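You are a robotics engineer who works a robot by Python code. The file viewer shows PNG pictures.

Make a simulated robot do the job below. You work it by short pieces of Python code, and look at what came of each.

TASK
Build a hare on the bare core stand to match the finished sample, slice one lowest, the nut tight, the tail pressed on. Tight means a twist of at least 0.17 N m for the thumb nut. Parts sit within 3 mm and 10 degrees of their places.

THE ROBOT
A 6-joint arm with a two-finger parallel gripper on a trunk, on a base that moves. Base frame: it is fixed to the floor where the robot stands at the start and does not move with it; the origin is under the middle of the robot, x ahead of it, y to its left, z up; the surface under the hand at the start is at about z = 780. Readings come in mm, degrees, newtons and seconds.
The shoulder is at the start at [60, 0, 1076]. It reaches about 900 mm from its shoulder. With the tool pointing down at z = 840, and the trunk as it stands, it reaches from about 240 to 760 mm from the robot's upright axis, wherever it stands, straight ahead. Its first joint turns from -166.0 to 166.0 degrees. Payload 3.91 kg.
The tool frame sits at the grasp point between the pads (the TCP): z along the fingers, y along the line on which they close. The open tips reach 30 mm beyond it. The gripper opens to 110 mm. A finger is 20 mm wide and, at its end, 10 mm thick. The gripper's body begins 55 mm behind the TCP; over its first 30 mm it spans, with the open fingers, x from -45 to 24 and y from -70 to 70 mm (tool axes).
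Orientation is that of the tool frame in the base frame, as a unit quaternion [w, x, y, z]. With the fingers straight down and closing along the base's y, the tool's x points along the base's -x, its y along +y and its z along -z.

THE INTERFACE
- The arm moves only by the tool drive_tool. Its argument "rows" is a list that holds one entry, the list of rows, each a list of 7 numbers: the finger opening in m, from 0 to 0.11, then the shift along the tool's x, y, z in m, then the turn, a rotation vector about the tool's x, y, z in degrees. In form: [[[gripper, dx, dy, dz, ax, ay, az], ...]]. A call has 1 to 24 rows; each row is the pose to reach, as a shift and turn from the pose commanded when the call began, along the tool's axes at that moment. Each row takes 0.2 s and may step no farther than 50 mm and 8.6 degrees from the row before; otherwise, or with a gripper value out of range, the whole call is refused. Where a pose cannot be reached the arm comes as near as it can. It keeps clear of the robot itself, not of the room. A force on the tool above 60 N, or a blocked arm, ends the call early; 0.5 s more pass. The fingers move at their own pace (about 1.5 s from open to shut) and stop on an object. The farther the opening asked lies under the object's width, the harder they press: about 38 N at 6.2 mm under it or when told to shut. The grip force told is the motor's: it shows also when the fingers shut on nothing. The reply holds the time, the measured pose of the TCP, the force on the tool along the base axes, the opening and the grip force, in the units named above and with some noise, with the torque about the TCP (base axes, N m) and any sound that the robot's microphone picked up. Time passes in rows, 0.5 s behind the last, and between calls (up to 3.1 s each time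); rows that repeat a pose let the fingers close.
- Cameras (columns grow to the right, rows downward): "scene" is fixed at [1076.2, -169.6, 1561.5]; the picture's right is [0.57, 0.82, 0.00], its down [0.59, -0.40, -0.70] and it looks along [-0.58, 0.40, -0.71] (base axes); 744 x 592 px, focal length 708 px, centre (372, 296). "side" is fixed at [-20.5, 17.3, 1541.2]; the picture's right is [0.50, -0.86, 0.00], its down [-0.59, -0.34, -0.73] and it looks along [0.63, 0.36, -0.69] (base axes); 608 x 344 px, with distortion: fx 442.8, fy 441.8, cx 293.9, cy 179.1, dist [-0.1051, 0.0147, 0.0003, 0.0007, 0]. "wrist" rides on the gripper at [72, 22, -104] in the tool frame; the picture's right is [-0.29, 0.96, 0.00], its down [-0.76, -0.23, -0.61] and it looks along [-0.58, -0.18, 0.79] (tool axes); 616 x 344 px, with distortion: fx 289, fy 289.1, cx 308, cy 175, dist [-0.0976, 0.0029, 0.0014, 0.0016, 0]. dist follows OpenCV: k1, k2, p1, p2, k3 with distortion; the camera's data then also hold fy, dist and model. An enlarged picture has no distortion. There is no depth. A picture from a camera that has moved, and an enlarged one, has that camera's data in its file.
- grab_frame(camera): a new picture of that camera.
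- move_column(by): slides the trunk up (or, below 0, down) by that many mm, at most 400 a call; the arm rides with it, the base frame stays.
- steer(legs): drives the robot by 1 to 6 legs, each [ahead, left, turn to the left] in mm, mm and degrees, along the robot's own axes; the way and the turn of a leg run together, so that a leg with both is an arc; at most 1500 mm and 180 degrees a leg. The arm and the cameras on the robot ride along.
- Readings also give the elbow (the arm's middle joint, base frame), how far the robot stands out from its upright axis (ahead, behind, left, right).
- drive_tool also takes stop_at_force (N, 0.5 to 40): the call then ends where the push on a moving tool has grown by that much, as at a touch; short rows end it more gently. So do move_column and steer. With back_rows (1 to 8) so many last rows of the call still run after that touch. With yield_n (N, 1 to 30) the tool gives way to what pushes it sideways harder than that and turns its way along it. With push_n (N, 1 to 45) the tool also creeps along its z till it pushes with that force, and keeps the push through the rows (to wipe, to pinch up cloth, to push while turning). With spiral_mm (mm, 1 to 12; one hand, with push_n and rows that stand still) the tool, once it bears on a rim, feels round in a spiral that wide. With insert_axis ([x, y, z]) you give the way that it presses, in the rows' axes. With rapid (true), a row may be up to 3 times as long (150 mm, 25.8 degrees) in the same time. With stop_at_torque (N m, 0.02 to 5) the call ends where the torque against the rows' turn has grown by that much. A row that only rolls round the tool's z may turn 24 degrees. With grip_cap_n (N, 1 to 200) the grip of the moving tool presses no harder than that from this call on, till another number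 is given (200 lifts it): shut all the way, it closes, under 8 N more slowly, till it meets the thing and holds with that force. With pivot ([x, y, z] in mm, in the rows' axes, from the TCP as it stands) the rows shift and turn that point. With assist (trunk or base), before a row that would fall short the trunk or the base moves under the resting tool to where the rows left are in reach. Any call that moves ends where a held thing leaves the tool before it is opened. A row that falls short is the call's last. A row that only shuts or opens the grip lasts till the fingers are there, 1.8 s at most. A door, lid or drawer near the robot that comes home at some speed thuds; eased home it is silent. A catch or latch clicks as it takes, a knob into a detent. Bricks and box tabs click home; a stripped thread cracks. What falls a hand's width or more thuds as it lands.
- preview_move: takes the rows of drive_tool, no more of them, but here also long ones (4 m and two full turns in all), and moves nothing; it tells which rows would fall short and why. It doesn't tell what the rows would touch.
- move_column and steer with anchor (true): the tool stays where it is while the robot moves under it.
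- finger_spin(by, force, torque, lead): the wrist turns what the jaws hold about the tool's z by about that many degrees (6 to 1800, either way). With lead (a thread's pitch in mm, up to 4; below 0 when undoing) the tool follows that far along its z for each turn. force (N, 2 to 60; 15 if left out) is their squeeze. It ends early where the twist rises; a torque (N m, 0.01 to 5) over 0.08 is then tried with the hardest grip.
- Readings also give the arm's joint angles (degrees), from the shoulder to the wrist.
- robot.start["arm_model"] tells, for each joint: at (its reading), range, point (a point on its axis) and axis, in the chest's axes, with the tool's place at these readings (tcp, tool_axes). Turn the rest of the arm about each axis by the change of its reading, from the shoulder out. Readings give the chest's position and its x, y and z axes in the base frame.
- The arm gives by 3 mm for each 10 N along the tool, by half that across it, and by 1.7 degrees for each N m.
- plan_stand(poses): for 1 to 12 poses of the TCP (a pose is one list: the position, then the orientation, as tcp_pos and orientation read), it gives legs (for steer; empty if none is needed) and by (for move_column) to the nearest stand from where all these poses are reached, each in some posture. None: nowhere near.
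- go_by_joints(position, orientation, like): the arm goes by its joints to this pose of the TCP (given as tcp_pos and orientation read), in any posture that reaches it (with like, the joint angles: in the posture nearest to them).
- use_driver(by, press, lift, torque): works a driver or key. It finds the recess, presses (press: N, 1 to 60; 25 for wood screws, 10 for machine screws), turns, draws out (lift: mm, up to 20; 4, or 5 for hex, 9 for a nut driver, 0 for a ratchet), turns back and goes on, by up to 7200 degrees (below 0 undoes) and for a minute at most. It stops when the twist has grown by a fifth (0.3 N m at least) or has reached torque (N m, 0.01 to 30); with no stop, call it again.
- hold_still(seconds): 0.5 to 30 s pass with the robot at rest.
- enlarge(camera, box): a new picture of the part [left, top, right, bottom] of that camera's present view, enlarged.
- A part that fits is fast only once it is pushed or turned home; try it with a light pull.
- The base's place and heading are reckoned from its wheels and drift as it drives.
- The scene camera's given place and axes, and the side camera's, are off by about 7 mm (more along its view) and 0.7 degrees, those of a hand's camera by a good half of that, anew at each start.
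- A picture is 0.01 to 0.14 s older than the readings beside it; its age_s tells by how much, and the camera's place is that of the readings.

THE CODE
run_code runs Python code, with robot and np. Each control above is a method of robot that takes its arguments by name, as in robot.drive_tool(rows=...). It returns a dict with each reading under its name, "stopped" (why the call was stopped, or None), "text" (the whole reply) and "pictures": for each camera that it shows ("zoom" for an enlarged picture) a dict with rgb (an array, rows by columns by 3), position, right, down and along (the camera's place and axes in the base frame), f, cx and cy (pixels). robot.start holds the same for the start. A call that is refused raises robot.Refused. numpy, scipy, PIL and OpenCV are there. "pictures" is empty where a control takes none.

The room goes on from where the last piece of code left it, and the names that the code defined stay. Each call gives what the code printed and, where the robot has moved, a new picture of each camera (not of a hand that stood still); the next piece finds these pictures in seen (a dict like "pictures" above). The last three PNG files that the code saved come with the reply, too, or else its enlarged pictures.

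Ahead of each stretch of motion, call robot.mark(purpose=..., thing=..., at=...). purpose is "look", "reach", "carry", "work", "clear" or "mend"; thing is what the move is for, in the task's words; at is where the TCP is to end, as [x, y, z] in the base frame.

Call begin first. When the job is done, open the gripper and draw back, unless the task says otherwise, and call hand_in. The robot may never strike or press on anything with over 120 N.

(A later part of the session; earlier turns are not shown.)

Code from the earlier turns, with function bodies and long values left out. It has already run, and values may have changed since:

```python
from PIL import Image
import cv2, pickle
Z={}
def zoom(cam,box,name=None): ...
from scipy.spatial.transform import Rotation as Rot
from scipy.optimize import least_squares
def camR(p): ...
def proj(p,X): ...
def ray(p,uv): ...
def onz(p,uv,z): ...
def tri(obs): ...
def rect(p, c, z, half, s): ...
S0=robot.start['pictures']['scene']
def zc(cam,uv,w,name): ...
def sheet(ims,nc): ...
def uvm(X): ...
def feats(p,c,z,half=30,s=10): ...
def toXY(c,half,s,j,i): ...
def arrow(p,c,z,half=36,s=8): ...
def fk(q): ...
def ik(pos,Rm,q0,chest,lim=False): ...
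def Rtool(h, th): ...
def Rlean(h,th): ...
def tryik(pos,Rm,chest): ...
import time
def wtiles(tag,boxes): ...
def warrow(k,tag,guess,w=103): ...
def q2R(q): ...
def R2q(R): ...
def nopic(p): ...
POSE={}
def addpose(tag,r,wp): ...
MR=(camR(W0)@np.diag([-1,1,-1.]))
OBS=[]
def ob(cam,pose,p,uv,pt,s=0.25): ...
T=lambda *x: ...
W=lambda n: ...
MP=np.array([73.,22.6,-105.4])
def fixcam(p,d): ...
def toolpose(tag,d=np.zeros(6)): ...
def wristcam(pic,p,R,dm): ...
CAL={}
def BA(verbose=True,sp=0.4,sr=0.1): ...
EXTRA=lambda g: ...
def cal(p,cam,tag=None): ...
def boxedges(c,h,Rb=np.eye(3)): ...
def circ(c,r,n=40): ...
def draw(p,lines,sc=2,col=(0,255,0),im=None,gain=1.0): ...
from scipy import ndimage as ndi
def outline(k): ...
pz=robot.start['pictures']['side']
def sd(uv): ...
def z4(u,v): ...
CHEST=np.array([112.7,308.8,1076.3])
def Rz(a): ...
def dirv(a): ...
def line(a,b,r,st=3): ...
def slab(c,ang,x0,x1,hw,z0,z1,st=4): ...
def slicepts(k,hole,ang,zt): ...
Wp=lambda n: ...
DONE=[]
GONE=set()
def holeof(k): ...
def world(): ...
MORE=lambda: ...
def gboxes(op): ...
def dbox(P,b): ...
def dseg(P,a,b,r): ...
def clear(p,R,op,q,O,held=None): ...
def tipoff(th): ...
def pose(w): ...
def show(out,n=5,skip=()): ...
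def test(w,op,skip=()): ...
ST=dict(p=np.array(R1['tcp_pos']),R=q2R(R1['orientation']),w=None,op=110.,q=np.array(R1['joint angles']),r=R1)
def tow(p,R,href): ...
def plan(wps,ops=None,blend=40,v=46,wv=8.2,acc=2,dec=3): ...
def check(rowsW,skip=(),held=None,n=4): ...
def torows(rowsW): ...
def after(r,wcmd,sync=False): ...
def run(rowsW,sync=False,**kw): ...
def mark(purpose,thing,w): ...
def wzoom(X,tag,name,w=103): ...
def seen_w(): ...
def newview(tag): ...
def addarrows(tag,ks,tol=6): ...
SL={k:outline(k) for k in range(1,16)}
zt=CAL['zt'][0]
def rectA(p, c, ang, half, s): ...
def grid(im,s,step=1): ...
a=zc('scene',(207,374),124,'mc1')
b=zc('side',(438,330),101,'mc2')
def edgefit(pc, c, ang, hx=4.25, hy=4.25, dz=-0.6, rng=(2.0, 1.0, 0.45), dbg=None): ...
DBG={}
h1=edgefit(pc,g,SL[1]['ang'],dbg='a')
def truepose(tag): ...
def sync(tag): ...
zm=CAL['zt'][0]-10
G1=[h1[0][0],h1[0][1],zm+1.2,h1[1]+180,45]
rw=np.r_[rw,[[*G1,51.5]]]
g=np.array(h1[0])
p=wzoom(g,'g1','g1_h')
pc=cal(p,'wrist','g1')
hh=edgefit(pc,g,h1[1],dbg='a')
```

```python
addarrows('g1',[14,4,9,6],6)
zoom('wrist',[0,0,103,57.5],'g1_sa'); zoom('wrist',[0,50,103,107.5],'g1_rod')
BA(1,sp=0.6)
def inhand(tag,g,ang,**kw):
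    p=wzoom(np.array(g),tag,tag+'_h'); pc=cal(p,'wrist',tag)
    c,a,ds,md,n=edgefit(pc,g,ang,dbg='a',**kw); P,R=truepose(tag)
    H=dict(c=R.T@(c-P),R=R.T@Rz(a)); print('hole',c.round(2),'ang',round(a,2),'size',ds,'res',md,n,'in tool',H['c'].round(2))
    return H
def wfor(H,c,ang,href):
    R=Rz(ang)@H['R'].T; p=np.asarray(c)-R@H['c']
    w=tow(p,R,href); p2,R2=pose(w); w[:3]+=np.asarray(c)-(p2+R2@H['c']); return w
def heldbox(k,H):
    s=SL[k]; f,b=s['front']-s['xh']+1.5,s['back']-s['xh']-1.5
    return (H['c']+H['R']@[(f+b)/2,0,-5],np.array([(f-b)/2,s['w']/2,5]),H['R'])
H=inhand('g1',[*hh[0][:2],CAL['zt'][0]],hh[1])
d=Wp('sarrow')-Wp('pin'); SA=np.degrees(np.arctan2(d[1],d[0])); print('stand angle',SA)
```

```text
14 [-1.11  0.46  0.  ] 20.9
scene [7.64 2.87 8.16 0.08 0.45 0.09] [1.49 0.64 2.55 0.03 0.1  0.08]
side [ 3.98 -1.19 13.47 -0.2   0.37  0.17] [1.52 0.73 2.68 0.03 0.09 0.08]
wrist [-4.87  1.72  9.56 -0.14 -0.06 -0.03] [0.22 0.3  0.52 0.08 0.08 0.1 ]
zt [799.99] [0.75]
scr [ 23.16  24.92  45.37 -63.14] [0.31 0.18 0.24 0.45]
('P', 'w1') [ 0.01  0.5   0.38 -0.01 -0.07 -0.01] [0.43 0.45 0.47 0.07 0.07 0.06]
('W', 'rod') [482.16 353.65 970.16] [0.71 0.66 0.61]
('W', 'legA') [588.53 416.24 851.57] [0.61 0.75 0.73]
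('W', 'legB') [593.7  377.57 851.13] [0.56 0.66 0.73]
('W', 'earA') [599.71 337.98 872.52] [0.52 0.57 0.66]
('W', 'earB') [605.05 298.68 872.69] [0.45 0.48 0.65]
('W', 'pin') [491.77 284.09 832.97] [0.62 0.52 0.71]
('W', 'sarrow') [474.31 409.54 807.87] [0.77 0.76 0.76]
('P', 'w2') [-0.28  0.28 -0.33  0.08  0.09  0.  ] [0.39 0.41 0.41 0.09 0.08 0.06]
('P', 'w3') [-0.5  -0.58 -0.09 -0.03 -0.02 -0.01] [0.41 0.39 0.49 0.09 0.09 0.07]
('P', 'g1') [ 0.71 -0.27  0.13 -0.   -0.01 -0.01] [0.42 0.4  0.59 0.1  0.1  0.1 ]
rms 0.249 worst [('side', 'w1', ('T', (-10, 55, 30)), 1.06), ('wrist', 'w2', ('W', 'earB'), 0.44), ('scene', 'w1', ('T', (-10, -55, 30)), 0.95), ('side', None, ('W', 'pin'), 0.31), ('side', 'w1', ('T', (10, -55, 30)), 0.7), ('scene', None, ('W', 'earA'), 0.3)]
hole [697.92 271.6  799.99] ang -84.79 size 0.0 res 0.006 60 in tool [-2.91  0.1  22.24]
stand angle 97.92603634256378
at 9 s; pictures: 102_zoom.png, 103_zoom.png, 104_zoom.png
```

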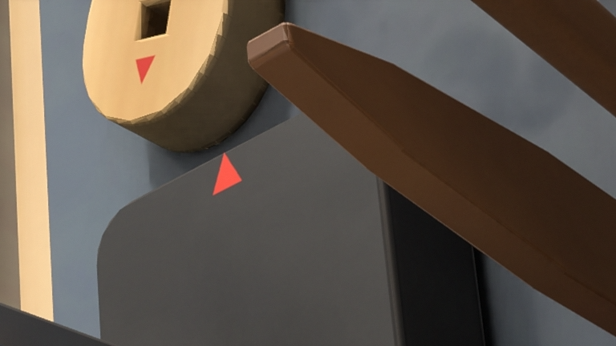

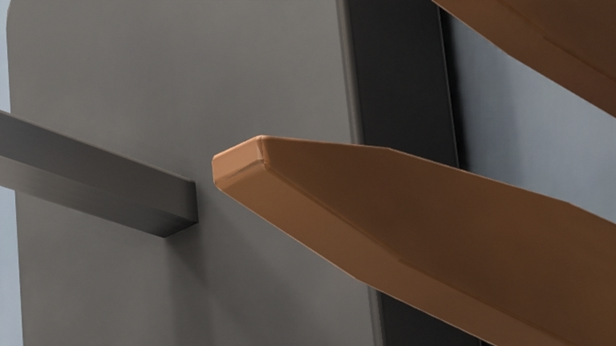

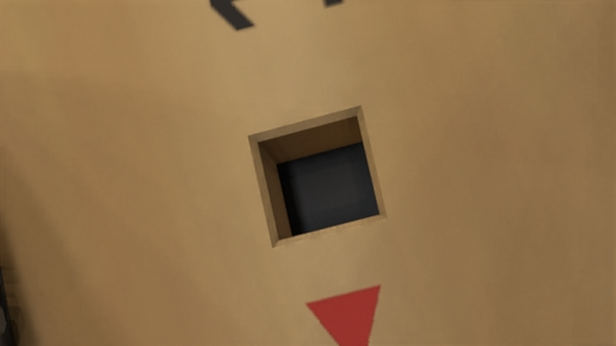

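```python
ob('wrist','g1',Z['g1_sa'],((225+242+212)/3,(152+181+196)/3),W('sarrow'),.2); ob('wrist','g1',Z['g1_sa'],((135+155+142)/3,(60+56+84)/3),('A',6),.2)
BA(0,sp=0.6); sync('g1'); GONE.add(1)
rod=Wp('rod'); zb=Wp('sarrow')[2]; print(rod,zb)
HOV=wfor(H,[rod[0],rod[1],rod[2]+15],SA,277); print(HOV)
w0=ST['w'].copy()
wps=[w0+[0,0,45,0,0],[660,275,960,140,45],[HOV[0]+45,HOV[1]-15,HOV[2]+28,HOV[3]-35,45],HOV+[0,0,22,0,0],HOV]
rw=plan(wps,blend=[30,150,100,15]); check(rw,held=heldbox(1,H),n=7)
```

```text
rms 0.261 worst [('side', 'w1', ('T', (-10, 55, 30)), 1.11), ('scene', 'w1', ('T', (-10, -55, 30)), 1.06), ('wrist', 'w2', ('W', 'earB'), 0.43), ('side', 'w1', ('T', (10, -55, 30)), 0.8), ('side', None, ('W', 'pin'), 0.31), ('scene', None, ('W', 'earA'), 0.29)]
sync shift [-0.12  0.96 -1.17] [-0.05  0.07 -0.28]
[481.95208921 353.92305699 970.01065427] 807.39090448715
[482.10973789 353.48461266 974.50809017 277.81306436  44.91922088]
IK! [636. 287. 966. 158.  45.  52.] [  7.  62.   0.  46.  11. 115.  15.] 0.0
IK! [631. 289. 969. 162.  45.  52.] [  6.  61.   0.  47.   9. 116.  12.] 0.0
IK! [626. 291. 971. 166.  45.  52.] [  5.  61.   0.  48.   7. 116.   9.] 0.0
IK! [621. 294. 973. 170.  45.  52.] [  4.  60.   0.  49.   4. 115.   6.] 0.0
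IK! [615. 296. 974. 175.  45.  52.] [  3.  59.   0.  51.   2. 115.   3.] 0.0
26 rows; q end [-35.  28.   0. 109. -41.  73. -40.] max dq/row 7.0 min|J6| 73.0 [(('held', 'rod'), 4.4), (('f1', 'mat'), 9.5), (('f2', 'mat'), 9.5), (('held', 'mat'), 9.9), (('f1', 's14'), 15.8), (('held', 's14'), 21.7), (('f1b', 's14'), 22.5)]
at 9 s; pictures: none, as the robot has not moved
```

```python
wps=[w0+[0,0,45,0,0],[610,268,925,115,45],[535,305,990,190,45],HOV+[0,0,24,0,0],HOV]
rw=plan(wps,blend=[30,150,150,18],wv=8.4); check(rw,held=heldbox(1,H),n=7)
```

```text
26 rows; q end [-35.  28.   0. 109. -41.  73. -40.] max dq/row 5.0 min|J6| 73.0 [(('held', 'rod'), 4.4), (('f1', 'mat'), 9.4), (('f2', 'mat'), 9.4), (('held', 'mat'), 9.9), (('held', 'earB'), 12.7), (('f1', 's14'), 15.7), (('held', 's14'), 21.7)]
at 9 s; pictures: none, as the robot has not moved
```

```python
wps=[w0+[0,0,70,0,0],[615,268,945,118,45],[535,305,995,190,45],HOV+[0,0,24,0,0],HOV]
rw=plan(wps,blend=[45,150,150,18],wv=8.4); check(rw,held=heldbox(1,H),n=7)
mark('carry','slice one',wfor(H,[rod[0],rod[1],zb+10],SA,277))
r=run(rw[:8]); newview('c1'); addarrows('c1',[8,4,3,2,14,7,9,10,5],6)
r=run(rw[8:]); newview('h1')
P,R=truepose('h1'); g=P+R@H['c']; print(g)
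wzoom(g,'h1','h1_h'); zc('scene',proj(cal(S0,'scene'),rod),124,'h1_sc')
```

```text
26 rows; q end [-35.  28.   0. 109. -41.  73. -40.] max dq/row 5.0 min|J6| 73.0 [(('held', 'rod'), 4.4), (('f1', 'mat'), 9.5), (('f2', 'mat'), 9.5), (('held', 'mat'), 10.0), (('f1', 's14'), 15.8), (('held', 's14'), 21.7), (('f1b', 's14'), 22.5)]
t 10.9 tip [587.8 278.9 961.7 142.8  44.7] err [ 0.1 -1.8 -0.4] [ 0.01 -0.37  0.05] F [-0.2, 0.0, -1.0] M [0.04, 0.0, -0.01] op 56.7 29.2 chestz 1076.2  joints allow a turn about the tool's z of: [150.0, -190.0]
c1 cam in tool [  75.2   23.1 -103.2] rot diff [0.01 0.2  0.03]
8 skip None
4 skip None
3 skip None
14 skip None
9 [-1.88  0.27  0.  ] 21.0
10 [-2.04  0.38  0.  ] 21.0
5 skip None
t 15.7 tip [482.2 352.3 974.7 277.8  45.4] err [-0.1 -1.   0.1] [-0.41 -0.3   0.02] F [0.0, 0.1, -0.9] M [-0.03, -0.04, 0.02] op 56.7 29.6 chestz 1076.3  joints allow a turn about the tool's z of: [210.0, -130.0]
h1 cam in tool [  71.7   22.8 -106.3] rot diff [-0.05  0.08 -0.09]
[481.61601556 353.48476087 985.07272719]
at 16 s; pictures: scene, wrist, side, 113_zoom.png, 116_zoom.png, 117_zoom.png
```

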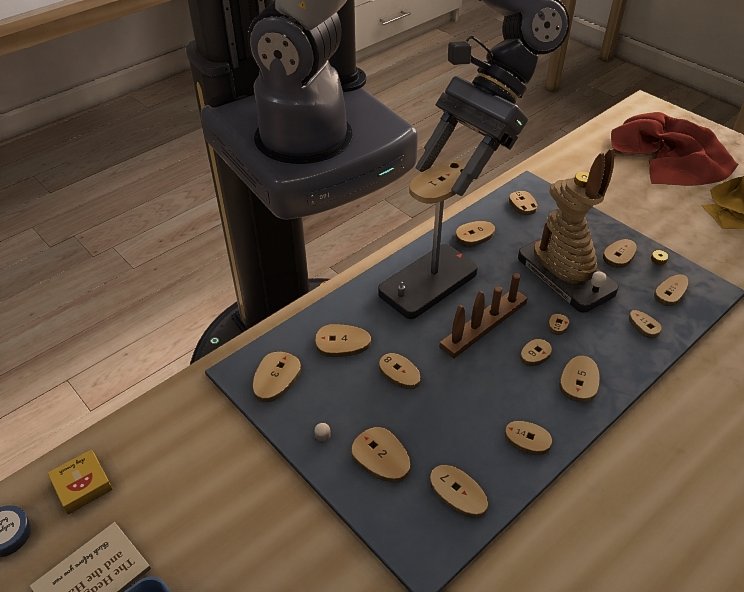

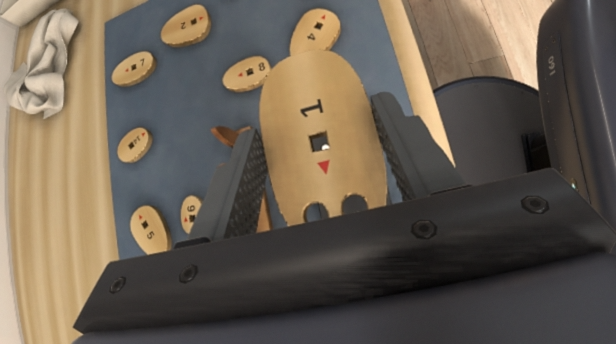

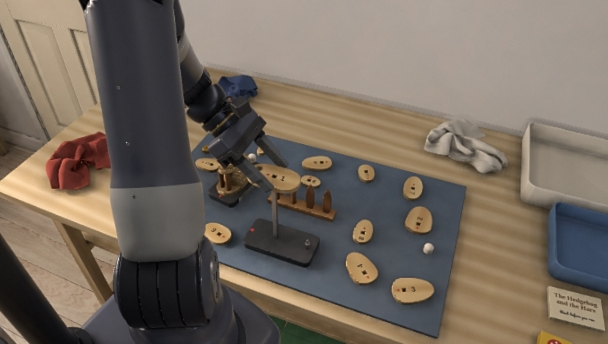

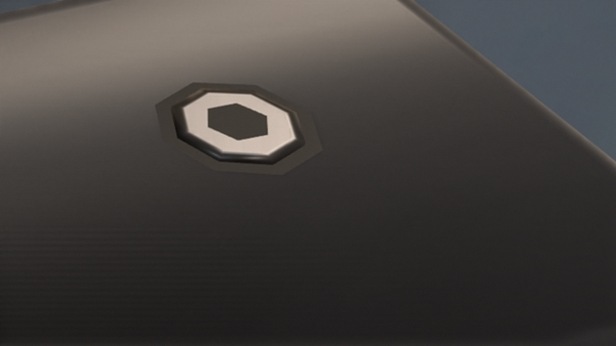

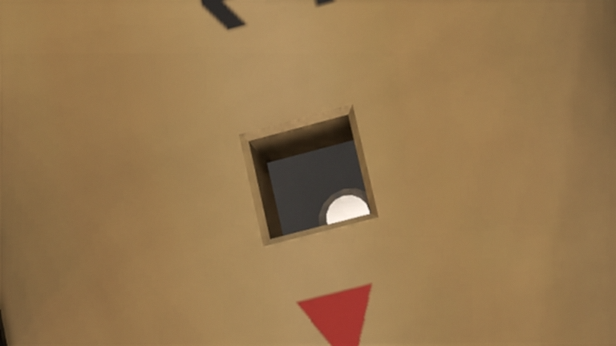

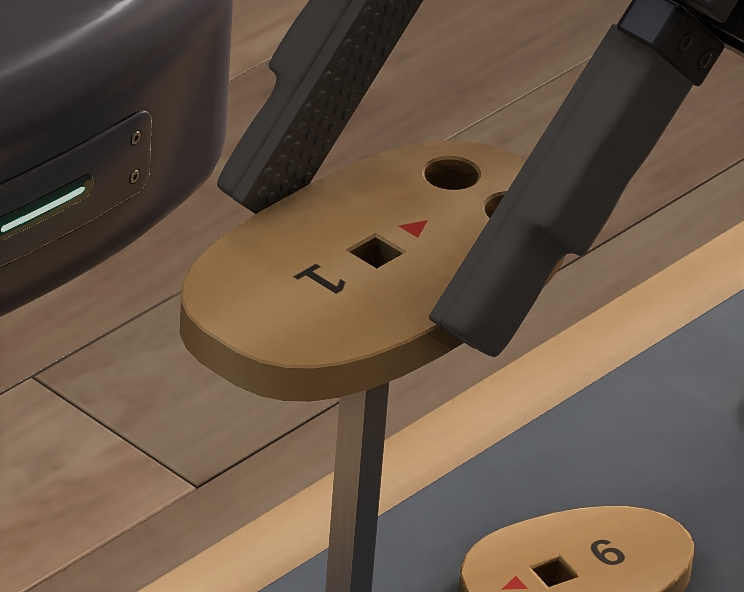

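```python
addarrows('h1',[2,7,8,4,14,5],6)
ob('wrist','h1',Z['h1_h'],(348,214),W('rod'),.15)
BA(1,sp=0.7,sr=0.12)
P,R=truepose('h1'); g=P+R@H['c']
H2=inhand('h1',g,SA)
print('rod',Wp('rod'))
# held arrow seen by the scene camera
pc=cal(Z['h1_sc'],'scene'); ga=P+R@(H2['c']+H2['R']@[12.4,0,0]); print(arrow(pc,ga,ga[2],half=12),ga)
for t,Pp in POSE.items():
    p,Rr=truepose(t); print(t,'true-read',(p-Pp['p']).round(1),'true-camder',(p-(Pp['cp']-Pp['cR'].T@MR@MP)).round(1),'true-fk',(p-fk(Pp['q'])[0]-CHEST).round(1))
```

```text
2 [-1.02 -0.68  0.  ] 20.5
7 [-1.31 -0.38  0.  ] 20.2
8 [-1.26 -0.57  0.  ] 20.5
4 [-1.3  -0.72  0.  ] 20.7
14 [-1.44 -0.34  0.  ] 20.4
5 [-1.85 -0.45  0.  ] 20.5
scene [7.86 2.97 5.8  0.07 0.5  0.11] [1.31 0.61 2.19 0.03 0.08 0.07]
side [ 3.57 -0.63 10.48 -0.2   0.38  0.2 ] [1.31 0.68 2.19 0.03 0.08 0.07]
wrist [-4.91  1.73  9.09 -0.11 -0.04 -0.02] [0.19 0.27 0.48 0.07 0.06 0.09]
zt [799.36] [0.63]
scr [ 23.26  25.01  45.51 -63.43] [0.29 0.18 0.23 0.43]
('P', 'w1') [-0.58  0.37  0.42 -0.   -0.04  0.03] [0.41 0.41 0.44 0.07 0.07 0.06]
('W', 'rod') [481.11 353.89 970.03] [0.5  0.45 0.56]
('W', 'legA') [587.85 416.72 851.08] [0.52 0.57 0.66]
('W', 'legB') [593.07 377.93 850.64] [0.48 0.51 0.65]
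('W', 'earA') [599.12 338.24 872.11] [0.45 0.45 0.6 ]
('W', 'earB') [604.53 298.82 872.27] [0.4  0.39 0.6 ]
('W', 'pin') [490.86 284.1  832.45] [0.49 0.41 0.63]
('W', 'sarrow') [473.26 409.93 807.24] [0.59 0.56 0.63]
('P', 'w2') [-0.53  0.25 -0.51  0.13  0.11  0.02] [0.42 0.43 0.39 0.11 0.09 0.06]
('P', 'w3') [-0.65 -0.46 -0.43 -0.03 -0.05  0.01] [0.43 0.39 0.5  0.1  0.1  0.06]
('P', 'g1') [ 0.31 -0.35  0.56  0.03  0.05  0.02] [0.42 0.39 0.56 0.11 0.11 0.06]
('P', 'c1') [ 0.84  0.02 -0.14 -0.02 -0.07 -0.07] [0.56 0.48 0.6  0.1  0.12 0.1 ]
('P', 'h1') [ 0.46  0.09  0.22  0.06 -0.04 -0.02] [0.53 0.51 0.42 0.08 0.07 0.06]
rms 0.267 worst [('side', 'w1', ('T', (-10, 55, 30)), 1.18), ('scene', 'w1', ('T', (-10, -55, 30)), 1.13), ('wrist', 'w2', ('W', 'earB'), 0.41), ('side', 'w1', ('T', (10, -55, 30)), 0.91), ('wrist', 'w1', ('T', (10, -55, 30)), 0.82), ('side', None, ('W', 'pin'), 0.32)]
hole [482.12 353.68 985.28] ang 97.91 size 0.02 res 0.008 54 in tool [-2.97  0.05 22.18]
rod [481.10637237 353.89148477 970.02784118]
(array([481.92443312, 364.14908696, 985.27767903]), np.float32(20.801958)) [480.41290492 365.96246924 985.27767903]
w1 true-read [-0.7  0.8  0.4] true-camder [-0.5 -0.1  0.4] true-fk [ 0.8  2.4 -1.1]
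w2 true-read [-1.   1.2 -1.3] true-camder [-0.  -0.7  0.3] true-fk [ 0.9  1.5 -1.1]
w3 true-read [-1.3  0.6 -0.1] true-camder [ 0.  -1.5 -0.8] true-fk [ 1.   0.6 -1. ]
g1 true-read [-0.1  0.6 -0.4] true-camder [ 0.7 -1.3  1.5] true-fk [ 0.5  1.4 -1.4]
c1 true-read [-0.5  1.3 -0.1] true-camder [ 2.1 -1.2 -0.2] true-fk [ 1.5  1.1 -1.3]
h1 true-read [0.1 0.8 0.1] true-camder [ 0.8 -0.6  0.4] true-fk [ 1.   1.6 -1.2]
at 16 s; pictures: 123_zoom.png, 124_zoom.png, 125_zoom.png
```

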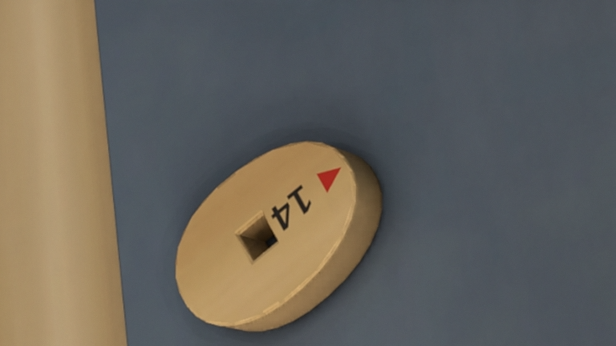

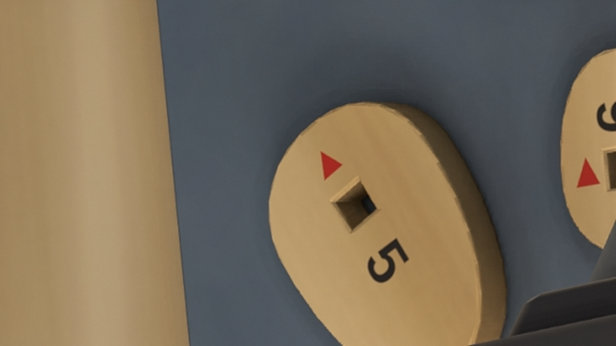

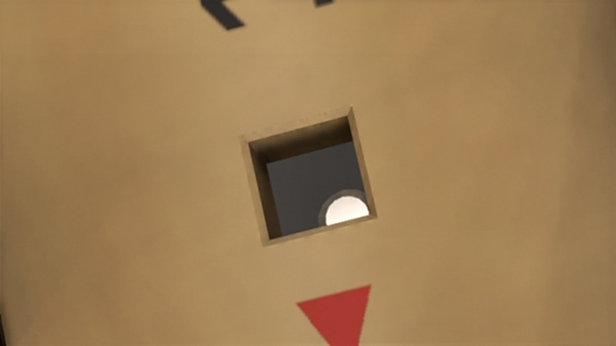

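```python
zc('side',proj(cal(pz,'side'),ga),101,'h1_sd')
def heldobs(tag,name,ga,pics):
    for cam,n in pics:
        pc=cal(Z[n],cam,tag); a=arrow(pc,ga,ga[2],half=12)
        print(cam,a)
        if a and 18.5<a[1]<23.5: ob(cam,tag,Z[n],proj(pc,a[0]),('H',name),0.12)
wzoom(ga,'h1','h1_a')
heldobs('h1','s1',ga,[('scene','h1_sc'),('side','h1_sd'),('wrist','h1_a')])
HP={('H','s1'):list(R.T@(ga-P))}
def toolpose(tag,d=np.zeros(6)):
    Pp=POSE[tag]
    if 'p0' not in Pp:
        R=Pp['cR'].T@MR; pf,Rf,_=fk(Pp['q'])
        Pp['R0']=Rot.from_matrix([R,Pp['R']]).mean().as_matrix()
        Pp['p0']=0.55*Pp['p']+0.2*(Pp['cp']-R@MP)+0.25*(pf+CHEST+[1.4,0.6,-1.0])
    return Pp['p0']+d[:3],Rot.from_rotvec(np.radians(d[3:])).as_matrix()@Pp['R0']
def BA(verbose=True,sp=0.45,sr=0.1):
    names={}; x0=[]
    def add(n,v): names[n]=slice(len(x0),len(x0)+len(v)); x0.extend(CAL.get(n,v))
    for c in ('scene','side','wrist'): add(c,[0]*6)
    add('zt',[793]); add('scr',[24,26,52,-63]); add('tip',[10,55,30])
    for o in OBS:
        if o[1] and ('P',o[1]) not in names: add(('P',o[1]),[0]*6)
        if o[4] not in names:
            if o[4][0]=='A': add(o[4],list(onz(o[2],o[3],793)[:2]))
            if o[4][0]=='W': add(o[4],CAL.get(o[4]) or list(tri([(b[2],b[3]) for b in OBS if b[4]==o[4]])[0]))
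            if o[4][0]=='H': add(o[4],HP[o[4]])
    rays=np.array([camR(o[2])@ray(o[2],o[3]) for o in OBS]); sg=np.array([o[5] for o in OBS])
    base={o[0]:(np.array(o[2]['position']),camR(o[2])) for o in OBS if o[0]!='wrist'}
    rv=lambda v:cv2.Rodrigues(np.radians(v))[0]
    for n in names:
        if n[0]=='P': toolpose(n[1])
    def res(x,raw=False):
        g=lambda n:x[names[n]]
        cams={c:(b[0]+b[1].T@g(c)[:3],rv(g(c)[3:])@b[1]) for c,b in base.items()}
        tp={n[1]:(POSE[n[1]]['p0']+g(n)[:3],rv(g(n)[3:])@POSE[n[1]]['R0']) for n in names if n[0]=='P'}
        dm=g('wrist'); Rm=rv(dm[3:])@MR; pm=MP+MR.T@dm[:3]
        wc={t:(p+R@pm,Rm@R.T) for t,(p,R) in tp.items()}
        C=np.zeros((len(OBS),3)); zt=g('zt')[0]
        for i,o in enumerate(OBS):
            cp,cR=wc[o[1]] if o[0]=='wrist' else cams[o[0]]
            t=o[4]
            if t[0]=='A': a=g(t); X=np.array([a[0],a[1],zt])
            elif t[0]=='W': X=g(t)
            else:
                if t[0]=='T': L=np.sign(t[1])*g('tip')
                elif t[0]=='H': L=g(t)
                else: s=g('scr'); L=np.array([t[1][0]*s[0],np.sign(t[1][1])*s[abs(t[1][1])],s[3]])
                X=tp[o[1]][0]+tp[o[1]][1]@L
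            C[i]=cR@(X-cp)
        E=C-rays*np.linalg.norm(C,axis=1)[:,None]
        if raw: return E
        out=[(E/sg[:,None]).ravel()]
        for c in ('scene','side'): out.append(g(c)/[5,5,8,.5,.5,.5])
        out.append(g('wrist')/[4,4,6,.3,.3,.3]); out.append((g('tip')-[10,55,30])/[.5,.7,.7])
        for n in names:
            if n[0]=='P': out.append(g(n)/[sp,sp,sp,sr,sr,sr])
        out.append(np.array(EXTRA(g)))
        return np.concatenate(out)
    s=least_squares(res,np.array(x0,float),loss='soft_l1',f_scale=2.0,x_scale='jac',max_nfev=30)
    cov=np.linalg.pinv(s.jac.T@s.jac); sd=np.sqrt(np.diag(cov))
    for n in names: CAL[n]=list(s.x[names[n]])
    e=np.linalg.norm(res(s.x,True),axis=1)
    if verbose:
        for n in names:
            if verbose>1 or n[0]!='A': print(n,np.round(CAL[n],2),sd[names[n]].round(2))
    print('rms',np.sqrt((e**2).mean()).round(3),'worst',[(o[0],o[1],o[4],round(v,2)) for v,o in sorted(zip(e.tolist(),OBS),key=lambda t:-t[0]/t[1][5])[:4]])
t0=time.time(); BA(1); print(time.time()-t0)
```

```text
scene (array([481.92443312, 364.14908696, 985.27767903]), np.float32(20.801958))
side (array([479.21332412, 364.38818739, 985.27767903]), np.float32(20.84434))
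wrist (array([480.39562133, 365.87860741, 985.27767903]), np.float32(21.17189))
scene [7.56 3.29 2.24 0.06 0.51 0.1 ] [1.15 0.56 1.85 0.03 0.07 0.06]
side [ 3.5  -1.05  7.38 -0.2   0.36  0.2 ] [1.14 0.59 1.83 0.03 0.07 0.06]
wrist [-4.94  2.09  8.15 -0.14 -0.04 -0.03] [0.17 0.3  0.54 0.06 0.05 0.08]
zt [799.46] [0.56]
scr [ 23.44  25.09  45.62 -64.3 ] [0.28 0.17 0.22 0.54]
tip [ 9.86 55.78 29.6 ] [0.27 0.28 0.47]
('P', 'w1') [-0.28  0.13  0.5  -0.03 -0.04 -0.01] [0.29 0.3  0.35 0.06 0.06 0.05]
('W', 'rod') [481.05 353.58 970.7 ] [0.36 0.35 0.56]
('W', 'legA') [588.22 416.67 851.31] [0.42 0.47 0.62]
('W', 'legB') [593.45 377.77 850.87] [0.39 0.42 0.62]
('W', 'earA') [599.5  337.94 872.44] [0.36 0.37 0.57]
('W', 'earB') [604.91 298.39 872.61] [0.3  0.31 0.57]
('W', 'pin') [490.89 283.64 832.66] [0.37 0.31 0.58]
('W', 'sarrow') [473.25 409.84 807.41] [0.46 0.45 0.57]
('P', 'w2') [-0.29  0.14 -0.61  0.1   0.09 -0.01] [0.3  0.31 0.3  0.09 0.08 0.05]
('P', 'w3') [-0.2  -0.24 -0.24 -0.02 -0.03  0.  ] [0.3  0.29 0.36 0.08 0.08 0.05]
('P', 'g1') [ 0.34 -0.07  0.16  0.01  0.    0.02] [0.29 0.29 0.37 0.09 0.09 0.05]
('P', 'c1') [ 0.25  0.14 -0.02  0.01 -0.04 -0.04] [0.37 0.36 0.41 0.08 0.09 0.08]
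('P', 'h1') [ 0.11 -0.13  0.19  0.05 -0.02  0.02] [0.36 0.39 0.31 0.06 0.06 0.05]
('H', 's1') [-12.3   -0.03  14.03] [0.28 0.17 0.5 ]
rms 0.179 worst [('wrist', 'w2', ('W', 'earB'), 0.43), ('side', 'w1', ('T', (-10, 55, 30)), 0.9), ('side', 'w1', ('S', (1, -2)), 0.36), ('scene', 'w1', ('S', (-1, -2)), 0.32)]
1.8197779655456543
at 16 s; pictures: 126_zoom.png, 127_zoom.png
```

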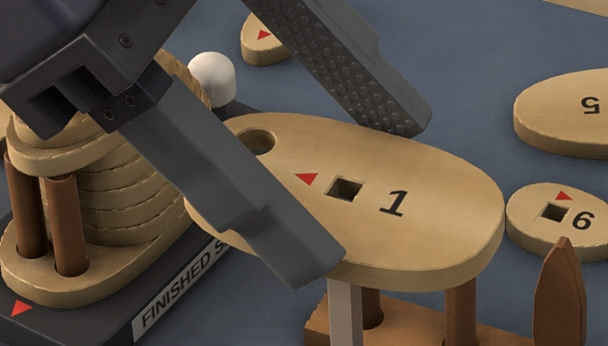

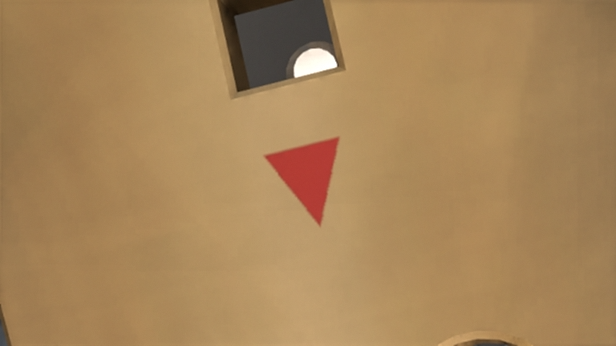

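```python
P,R=truepose('h1'); ga=P+R@np.array(CAL[('H','s1')]); g=ga-12.4*dirv(SA); print(ga)
H=inhand('h1',g,SA); sync('h1'); rod=Wp('rod'); zb=Wp('sarrow')[2]
d=Wp('sarrow')-Wp('pin'); SA=np.degrees(np.arctan2(d[1],d[0])); print(SA,rod)
T1=wfor(H,rod+[0,0,0.5],SA,277); print(ST['w'],T1)
w0=ST['w']; rw=[np.r_[T1[:2],w0[2]+(T1[2]-w0[2])*f,T1[3:],ST['op']] for f in (.25,.6,1)]
r=run(rw,stop_at_force=4)
newview('t1'); P,R=truepose('t1'); H2=inhand('t1',P+R@H['c'],SA)
```

```text
[480.52074548 365.25521092 984.48374144]
hole [482.28 352.95 984.48] ang 97.89 size 0.08 res 0.007 54 in tool [-3.56 -0.09 22.88]
sync shift [ 0.04 -0.88  0.28] [-0.41 -0.28  0.05]
97.96034789545935 [481.05287747 353.58097874 970.70280329]
[482.29935582 352.40421281 974.89993042 277.86074245  45.36282714] [481.03800498 353.02702714 961.61927497 277.93165662  45.36282714]
t 16.6 tip [480.3 354.  961.4 277.9  45.2] err [-0.7  0.9 -0.2] [0.18 0.16 0.  ] F [0.5, 0.8, -0.3] M [-0.02, 0.0, -0.02] op 56.7 30.1 chestz 1076.3  joints allow a turn about the tool's z of: [210.0, -130.0]
t1 cam in tool [  73.5   20.7 -105.1] rot diff [-0.08 -0.08  0.01]
hole [480.95 354.   970.84] ang 98.07 size 0.07 res 0.004 60 in tool [-3.56 -0.09 22.88]
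at 17 s; pictures: scene, wrist, side, 128_zoom.png, 131_zoom.png
```

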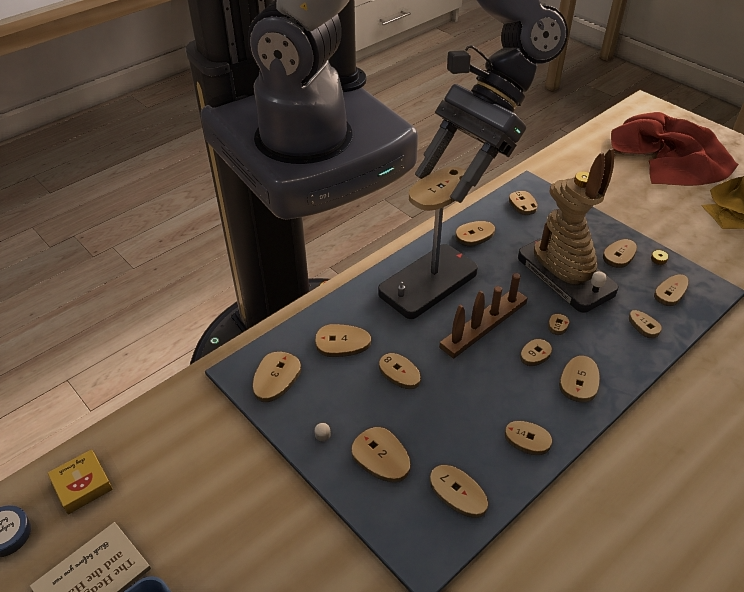

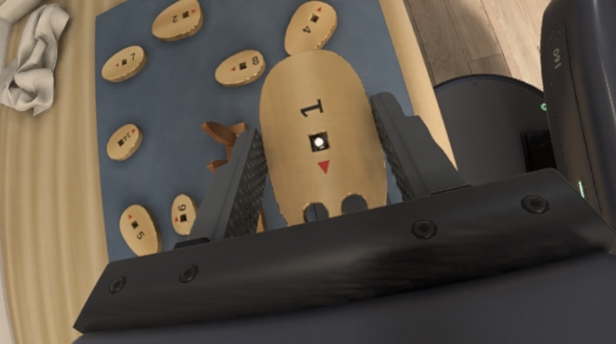

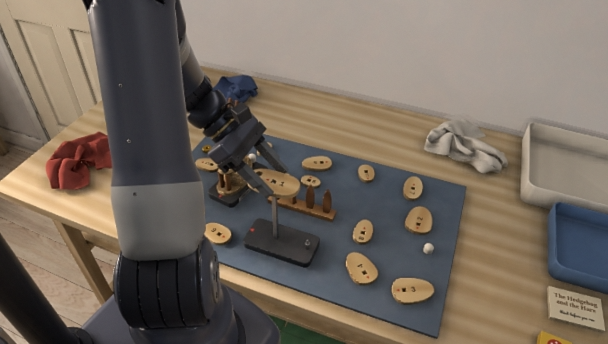

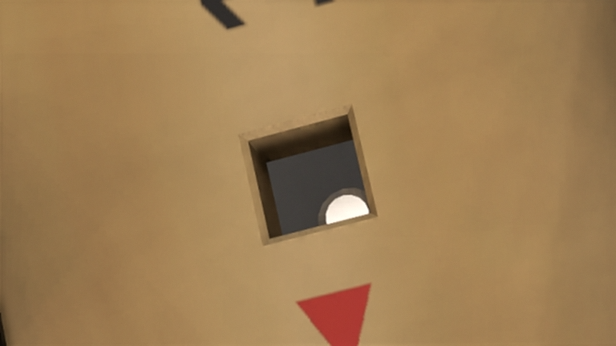

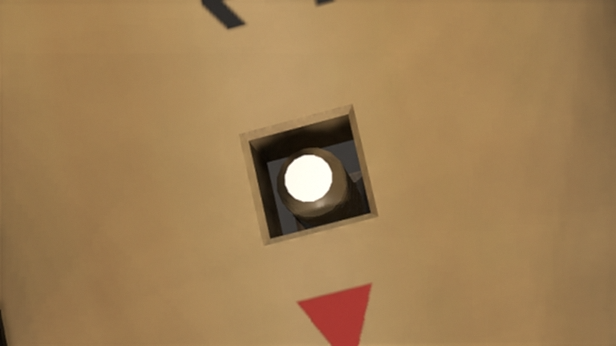

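```python
def tipfind(tag,Hh):
    pc=cal(Z[tag+'_h'],'wrist',tag); P,R=truepose(tag); c=P+R@Hh['c']; zr=Wp('rod')[2]
    s=30; im=rectA(pc,[c[0],c[1],zr],0,5,s).astype(np.float32); g=im[...,2]
    n=g.shape[0]; j,i=np.meshgrid(np.arange(n),np.arange(n)); rr=np.hypot(i-(n-1)/2,j-(n-1)/2)/s
    thr=0.75*np.percentile(g[rr<4],95)
    lab,nl=ndi.label(ndi.binary_opening((g>thr)&(rr<4.2),iterations=4)); 
    k=np.bincount(lab[lab>0]).argmax(); ii,jj=np.nonzero(lab==k)
    t=np.r_[toXY(c,5,s,jj.mean(),ii.mean()),zr]; print('tip',t.round(2),'dia',round(2*np.sqrt(len(ii)/np.pi)/s,2),'tip-hole',(t-c).round(2))
    return t,proj(pc,t)
t,uv=tipfind('t1',H2); ob('wrist','t1',Z['t1_h'],uv,W('rod'),.1)
sync('t1'); H=H2
E=wfor(H,[t[0],t[1],zb+10-1.5],SA,277); w0=ST['w'].copy()
def downrows(w0,E,op):
    D=w0[2]-E[2]; d=[2.,5.]
    while D-d[-1]>16: d.append(d[-1]+10)
    d+=[x for x in (D-6,D-3,D-1.5) if x>d[-1]+0.7]+[D]
    return np.array([np.r_[E[:2],w0[2]-x,E[3:],op] for x in d])
rw=downrows(w0,E,ST['op']); check(rw,skip=('stand',),n=5)
r=run(rw,stop_at_force=7)
```

```text
tip [480.96 354.26 970.7 ] dia 3.92 tip-hole [ 0.    0.27 -0.13]
sync shift [-0.02  0.35 -0.31] [ 0.22  0.19 -0.03]
20 rows; q end [-35.  55.   0. 108. -50.  55. -19.] max dq/row 2.0 min|J6| 55.0 [(('f1', 'mat'), 16.9), (('f2', 'mat'), 16.9), (('cam', 'rod'), 19.6), (('f2', 'rod'), 20.0), (('f1', 'rod'), 20.1)]
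t 23.7 tip [480.3 354.1 807.3 278.   45.1] err [-0.6  0.4  1. ] [0.02 0.06 0.18] F [0.0, -0.7, 4.3] M [0.06, -0.13, -0.02] op 56.7 29.3 chestz 1076.4  joints allow a turn about the tool's z of: [190.0, -150.0]
at 24 s; pictures: scene, wrist, side
```

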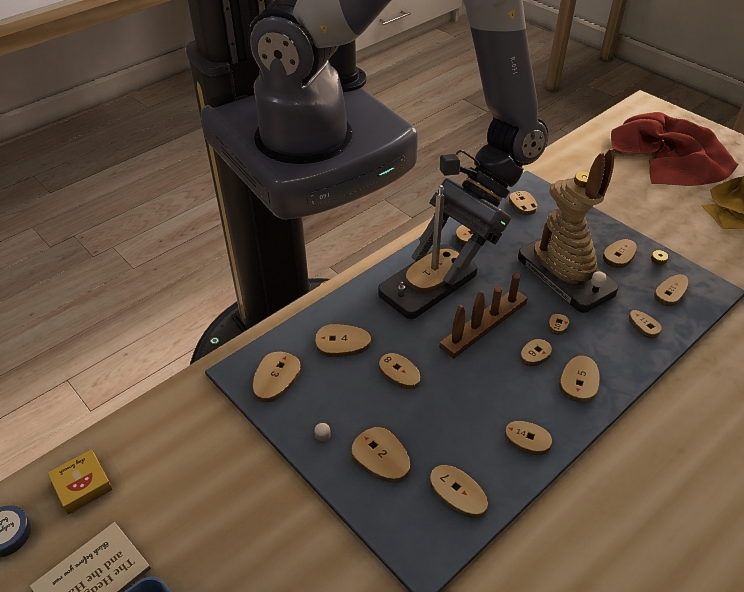

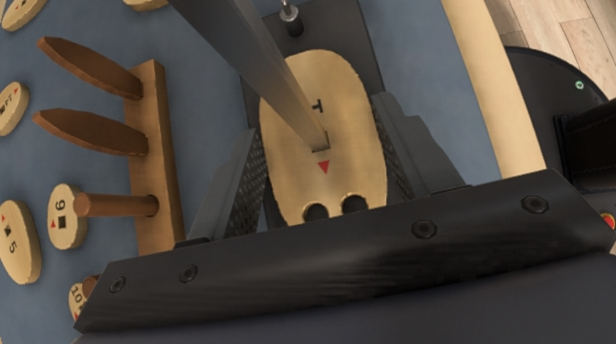

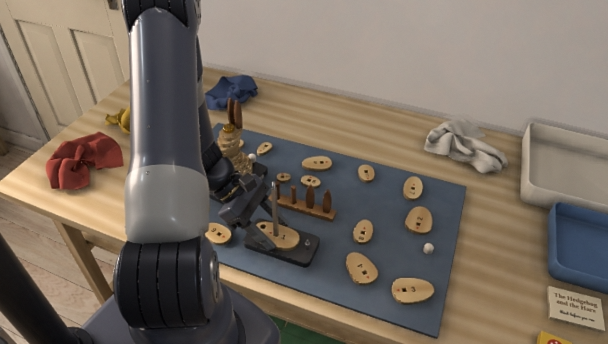

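```python
newview('d1'); addarrows('d1',[9,5,14],4)
wzoom(Wp('legB'),'d1','d1_legB',w=150); wzoom(Wp('pin'),'d1','d1_pin')
zc('scene',proj(cal(S0,'scene'),[481,353,815]),124,'d1_sc')
p=cal(Z['d1_legB'],'wrist','d1'); print(proj(p,Wp('legB')),proj(cal(Z['d1_pin'],'wrist','d1'),Wp('pin')))
```

```text
d1 cam in tool [  72.2   21.3 -105.7] rot diff [0.   0.03 0.08]
9 [-0.6   0.93  0.  ] 20.9
14 [-0.18  1.02  0.  ] 20.7
Traceback (most recent call last):
  File "code36", line 5, in <module>
    p=cal(Z['d1_legB'],'wrist','d1'); print(proj(p,Wp('legB')),proj(cal(Z['d1_pin'],'wrist','d1'),Wp('pin')))
                                                                        ~^^^^^^^^^^
KeyError: 'd1_pin'
at 24 s; pictures: 137_zoom.png, 138_zoom.png, 139_zoom.png
```

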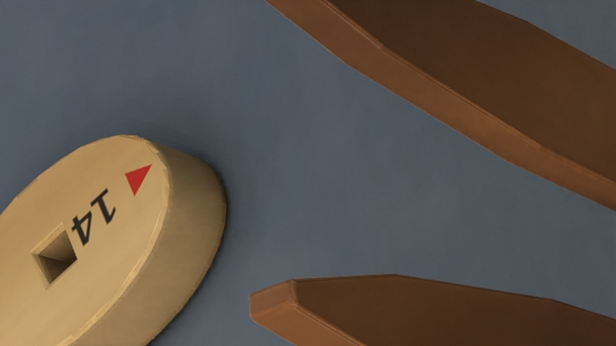

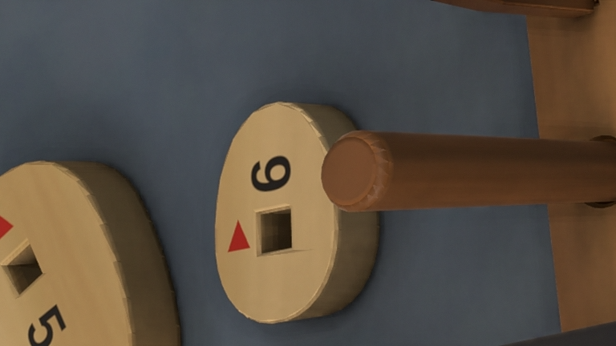

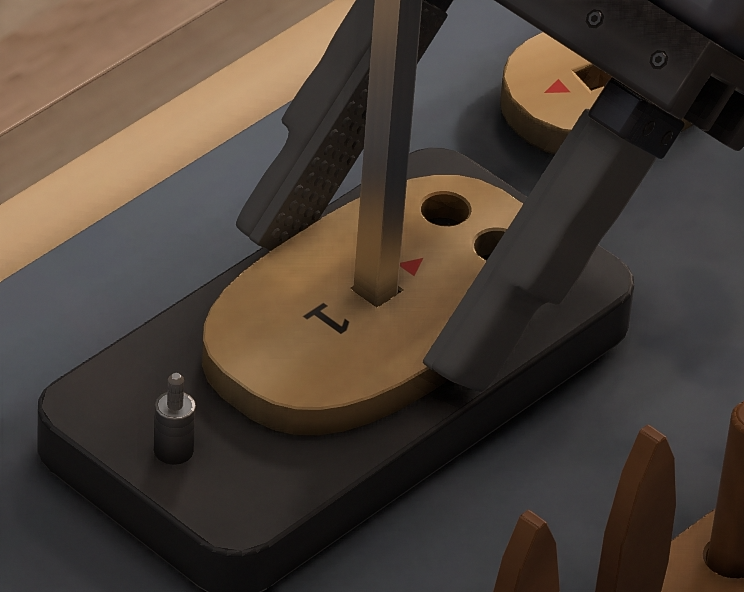

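```python
ob('wrist','d1',Z['d1_legB'],(349,171),W('legB'),.2)
BA(0); rod=Wp('rod'); zb=Wp('sarrow')[2]; zt=CAL['zt'][0]; print(rod,zb,zt,Wp('legA'),Wp('legB'))
def circfit(pc,c,r0,dz=0,sign=1,rng=(1.5,.6),ch=0):
    c=np.array(c,float)+[0,0,dz]; s=30; r=r0
    for rg in rng:
        im=rectA(pc,c,0,r0+4,s).astype(np.float32); g=cv2.GaussianBlur(im[...,ch],(0,0),2); m=(g.shape[0]-1)/2
        A=[];b=[]
        for t in np.linspace(0,2*np.pi,60,endpoint=False):
            d=np.arange(-rg,rg,1/s); v=ndi.map_coordinates(g,[m-(r+d)*np.cos(t)*s,m-(r+d)*np.sin(t)*s],order=1)
            G=np.gradient(v); G=abs(G) if sign==0 else sign*G; i=G.argmax()
            if G[i]>0.4: A.append([np.cos(t),np.sin(t),1]); b.append(d[i])
        A=np.array(A); b=np.array(b); x=least_squares(lambda x:A@x-b,np.zeros(3),loss='cauchy',f_scale=.1).x
        c=c+[x[0],x[1],0]; r+=x[2]
    return c-[0,0,dz],r,int((abs(A@x-b)<.15).sum())
p=cal(Z['sc1'],'scene'); hc=edgefit(p,[697.7,271,zt],-84.7); print(hc)
for sy in(1,-1):
    c,rr,n=circfit(p,hc[0]+Rz(hc[1])@[35,9.5*sy,0],6,dz=-.6); print(Rz(hc[1]).T@(c-hc[0]),rr,n)
def cyl(top,z0,r,lean=(0,0)):
    bot=np.array([top[0]+lean[0],top[1]+lean[1],z0]); L=[circ(top,r),circ(bot,r)]
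    return L
L=cyl(Wp('legA'),802,5.5)+cyl(Wp('legB'),802,5.5)
Image.fromarray(draw(cal(Z['rack'],'scene'),L,gain=1.6)).save('o1.png')
Image.fromarray(draw(cal(Z['rod_top_s'],'side'),L,gain=1.3)).save('o2.png')
```

```text
rms 0.173 worst [('wrist', 'w2', ('W', 'earB'), 0.43), ('side', 'w1', ('T', (-10, 55, 30)), 0.9), ('side', 'w1', ('S', (1, -2)), 0.36), ('side', 'w1', ('S', (1, -1)), 0.32)]
[480.94418892 353.79327351 970.46608877] 807.0570575497204 799.078373703946 [588.17044555 416.95875055 850.98244437] [593.40272918 378.02509145 850.52591655]
(array([698.0527245 , 270.81345503, 799.0783737 ]), np.float64(-84.57141669319374), np.float64(0.06), 0.011, 60)
[34.90286646  9.52548255  0.        ] 6.230683748869355 60
[34.91788504 -9.42860343  0.        ] 6.2275464124176345 58
at 24 s; pictures: o1.png, o2.png
```

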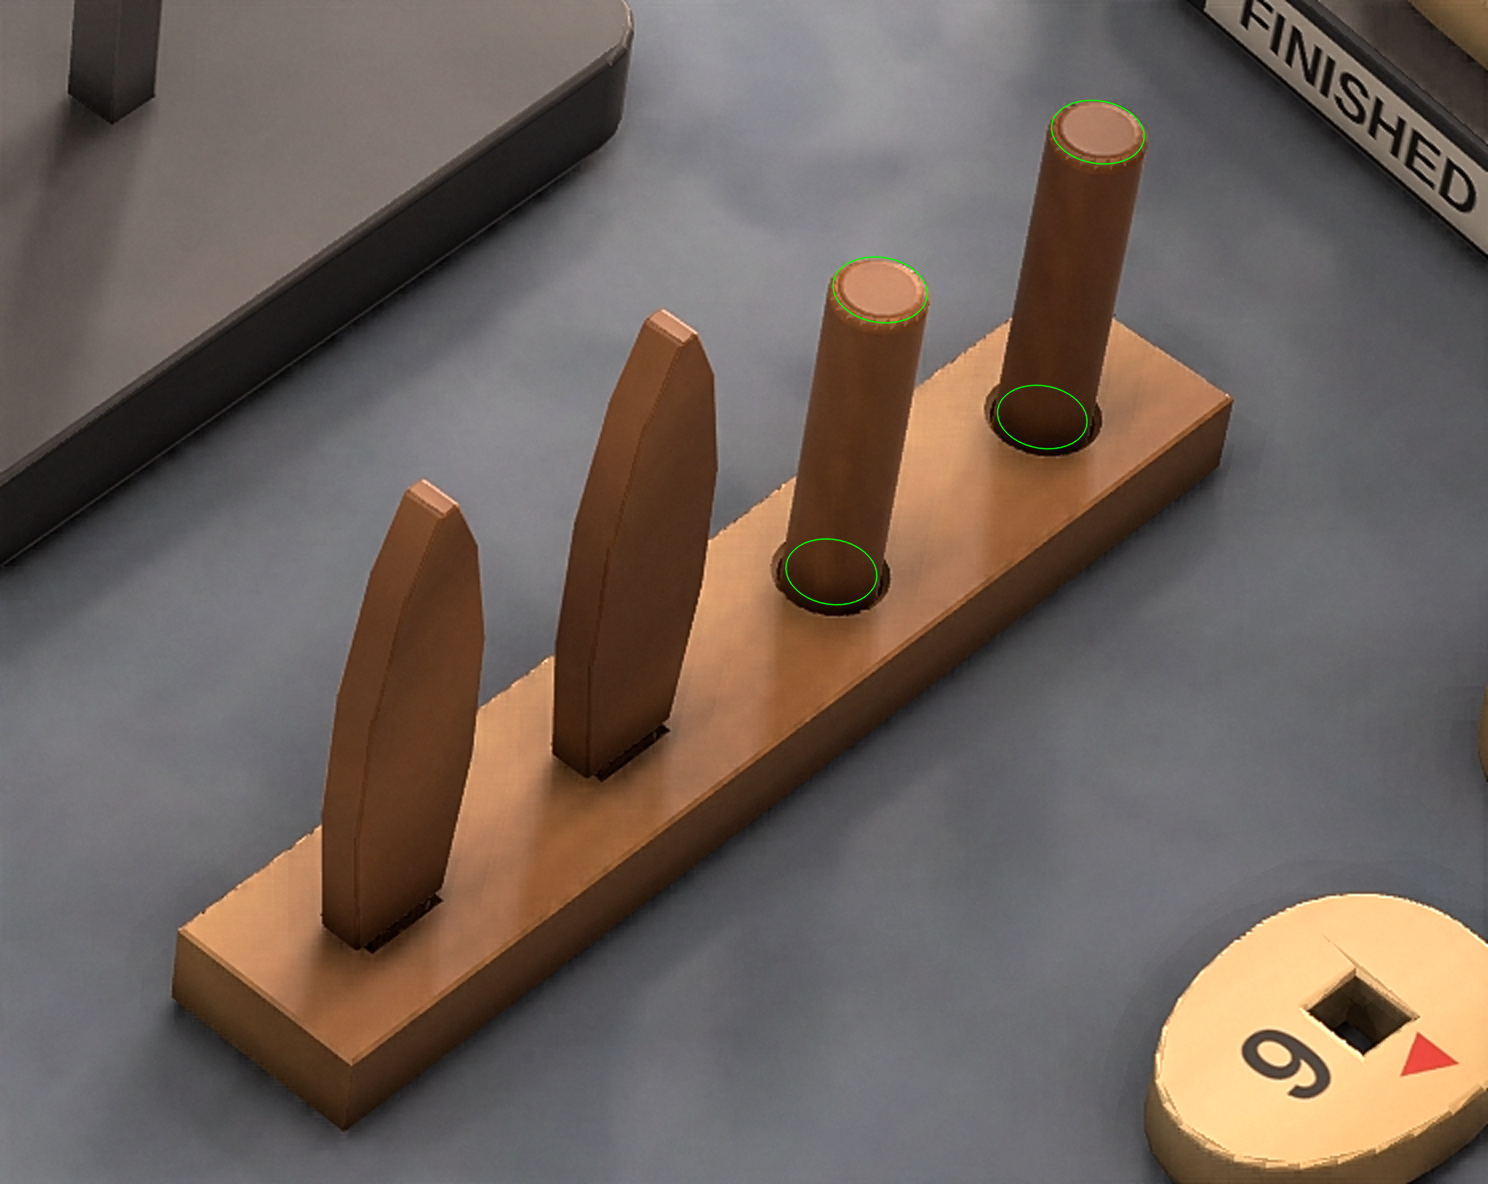

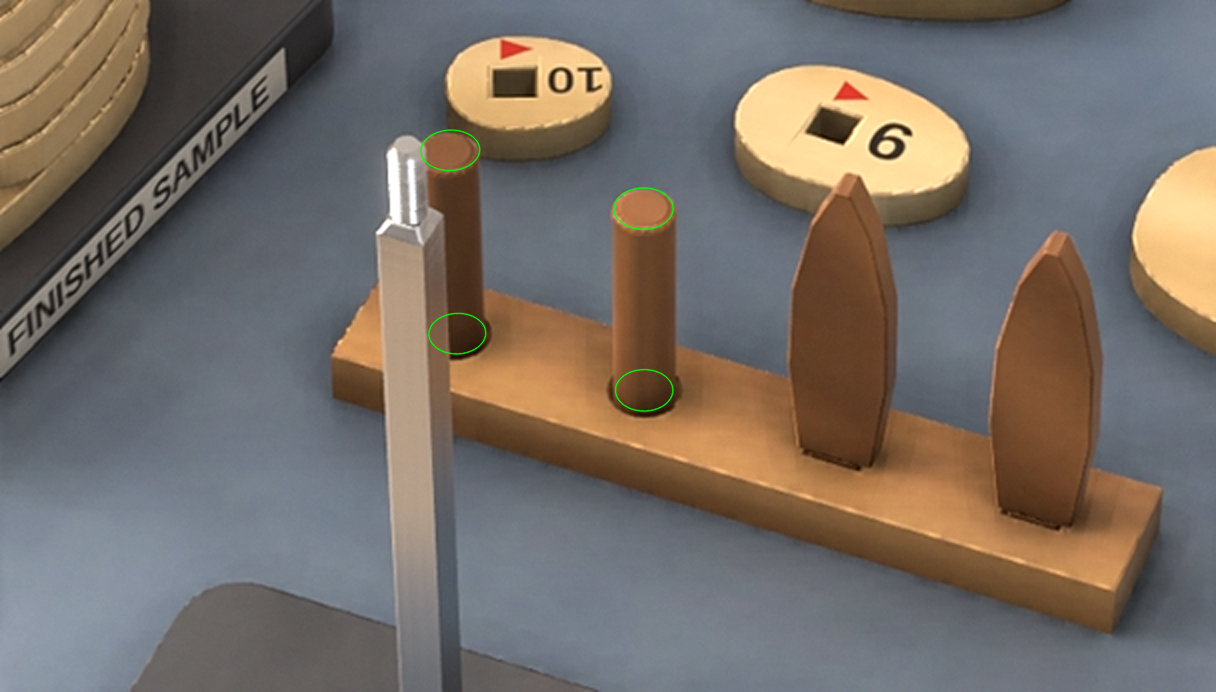

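```python
DONE.append(1); SL={k:outline(k) for k in range(1,16)}; zm=zt-10
sync('d1')
RA=np.degrees(np.arctan2(*(Wp('legA')-Wp('earB'))[[1,0]])); print('rack angle',RA)
def leggrip(top,h,th=40): return np.r_[top[:2]-4.7*dirv(h)[:2],top[2]-24.5,h,th]
GL=leggrip(Wp('legB'),188); test(GL,22,skip=('legB',)); test(leggrip(Wp('legA'),188),22,skip=('legA',))
w0=ST['w'].copy()
def rel(w,back=0,up=0,dh=0,dth=0): return np.array(w[:5])+np.r_[-back*dirv(w[3])[:2],up,dh,dth]
wps=[rel(w0,12,40),[485,368,985,262,35],[565,365,950,195,38],rel(GL,12,45),GL]
ST['op']=68; rw=plan(wps,[68,68,30,22,22],blend=[30,100,100,30]); ST['op']=51.5; check(rw,n=8,skip=('stand','s1'))
```

```text
sync shift [0.24 0.09 1.  ] [0.04 0.04 0.09]
rack angle 98.03249773637432
[598. 379. 826. 188.  40.] [-9. 68.  0. 59.  1. 93.  1.] [(('f2b', 'earA'), 7.9), (('f2', 'earA'), 9.3), (('f1', 'legA'), 12.8), (('f1b', 'legA'), 14.4), (('f1', 'rack'), 24.0)]
[593. 418. 826. 188.  40.] [-13.  68.   0.  59.   3.  93.   4.] [(('f2', 'legB'), 12.8), (('f2b', 'legB'), 15.2), (('f1', 'rack'), 24.4), (('f2', 'rack'), 24.4), (('body', 'sample'), 36.6)]
17 rows; q end [-9. 68.  0. 59.  1. 93.  1.] max dq/row 8.0 min|J6| 56.0 [(('f1', 'legB'), 5.5), (('f2', 'legB'), 5.5), (('f2b', 'earA'), 7.9), (('f2', 'earA'), 9.3), (('f1', 'legA'), 12.8), (('f1b', 'legB'), 13.4), (('f2b', 'legB'), 13.4), (('f1b', 'legA'), 14.4)]
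at 24 s; pictures: none, as the robot has not moved
```

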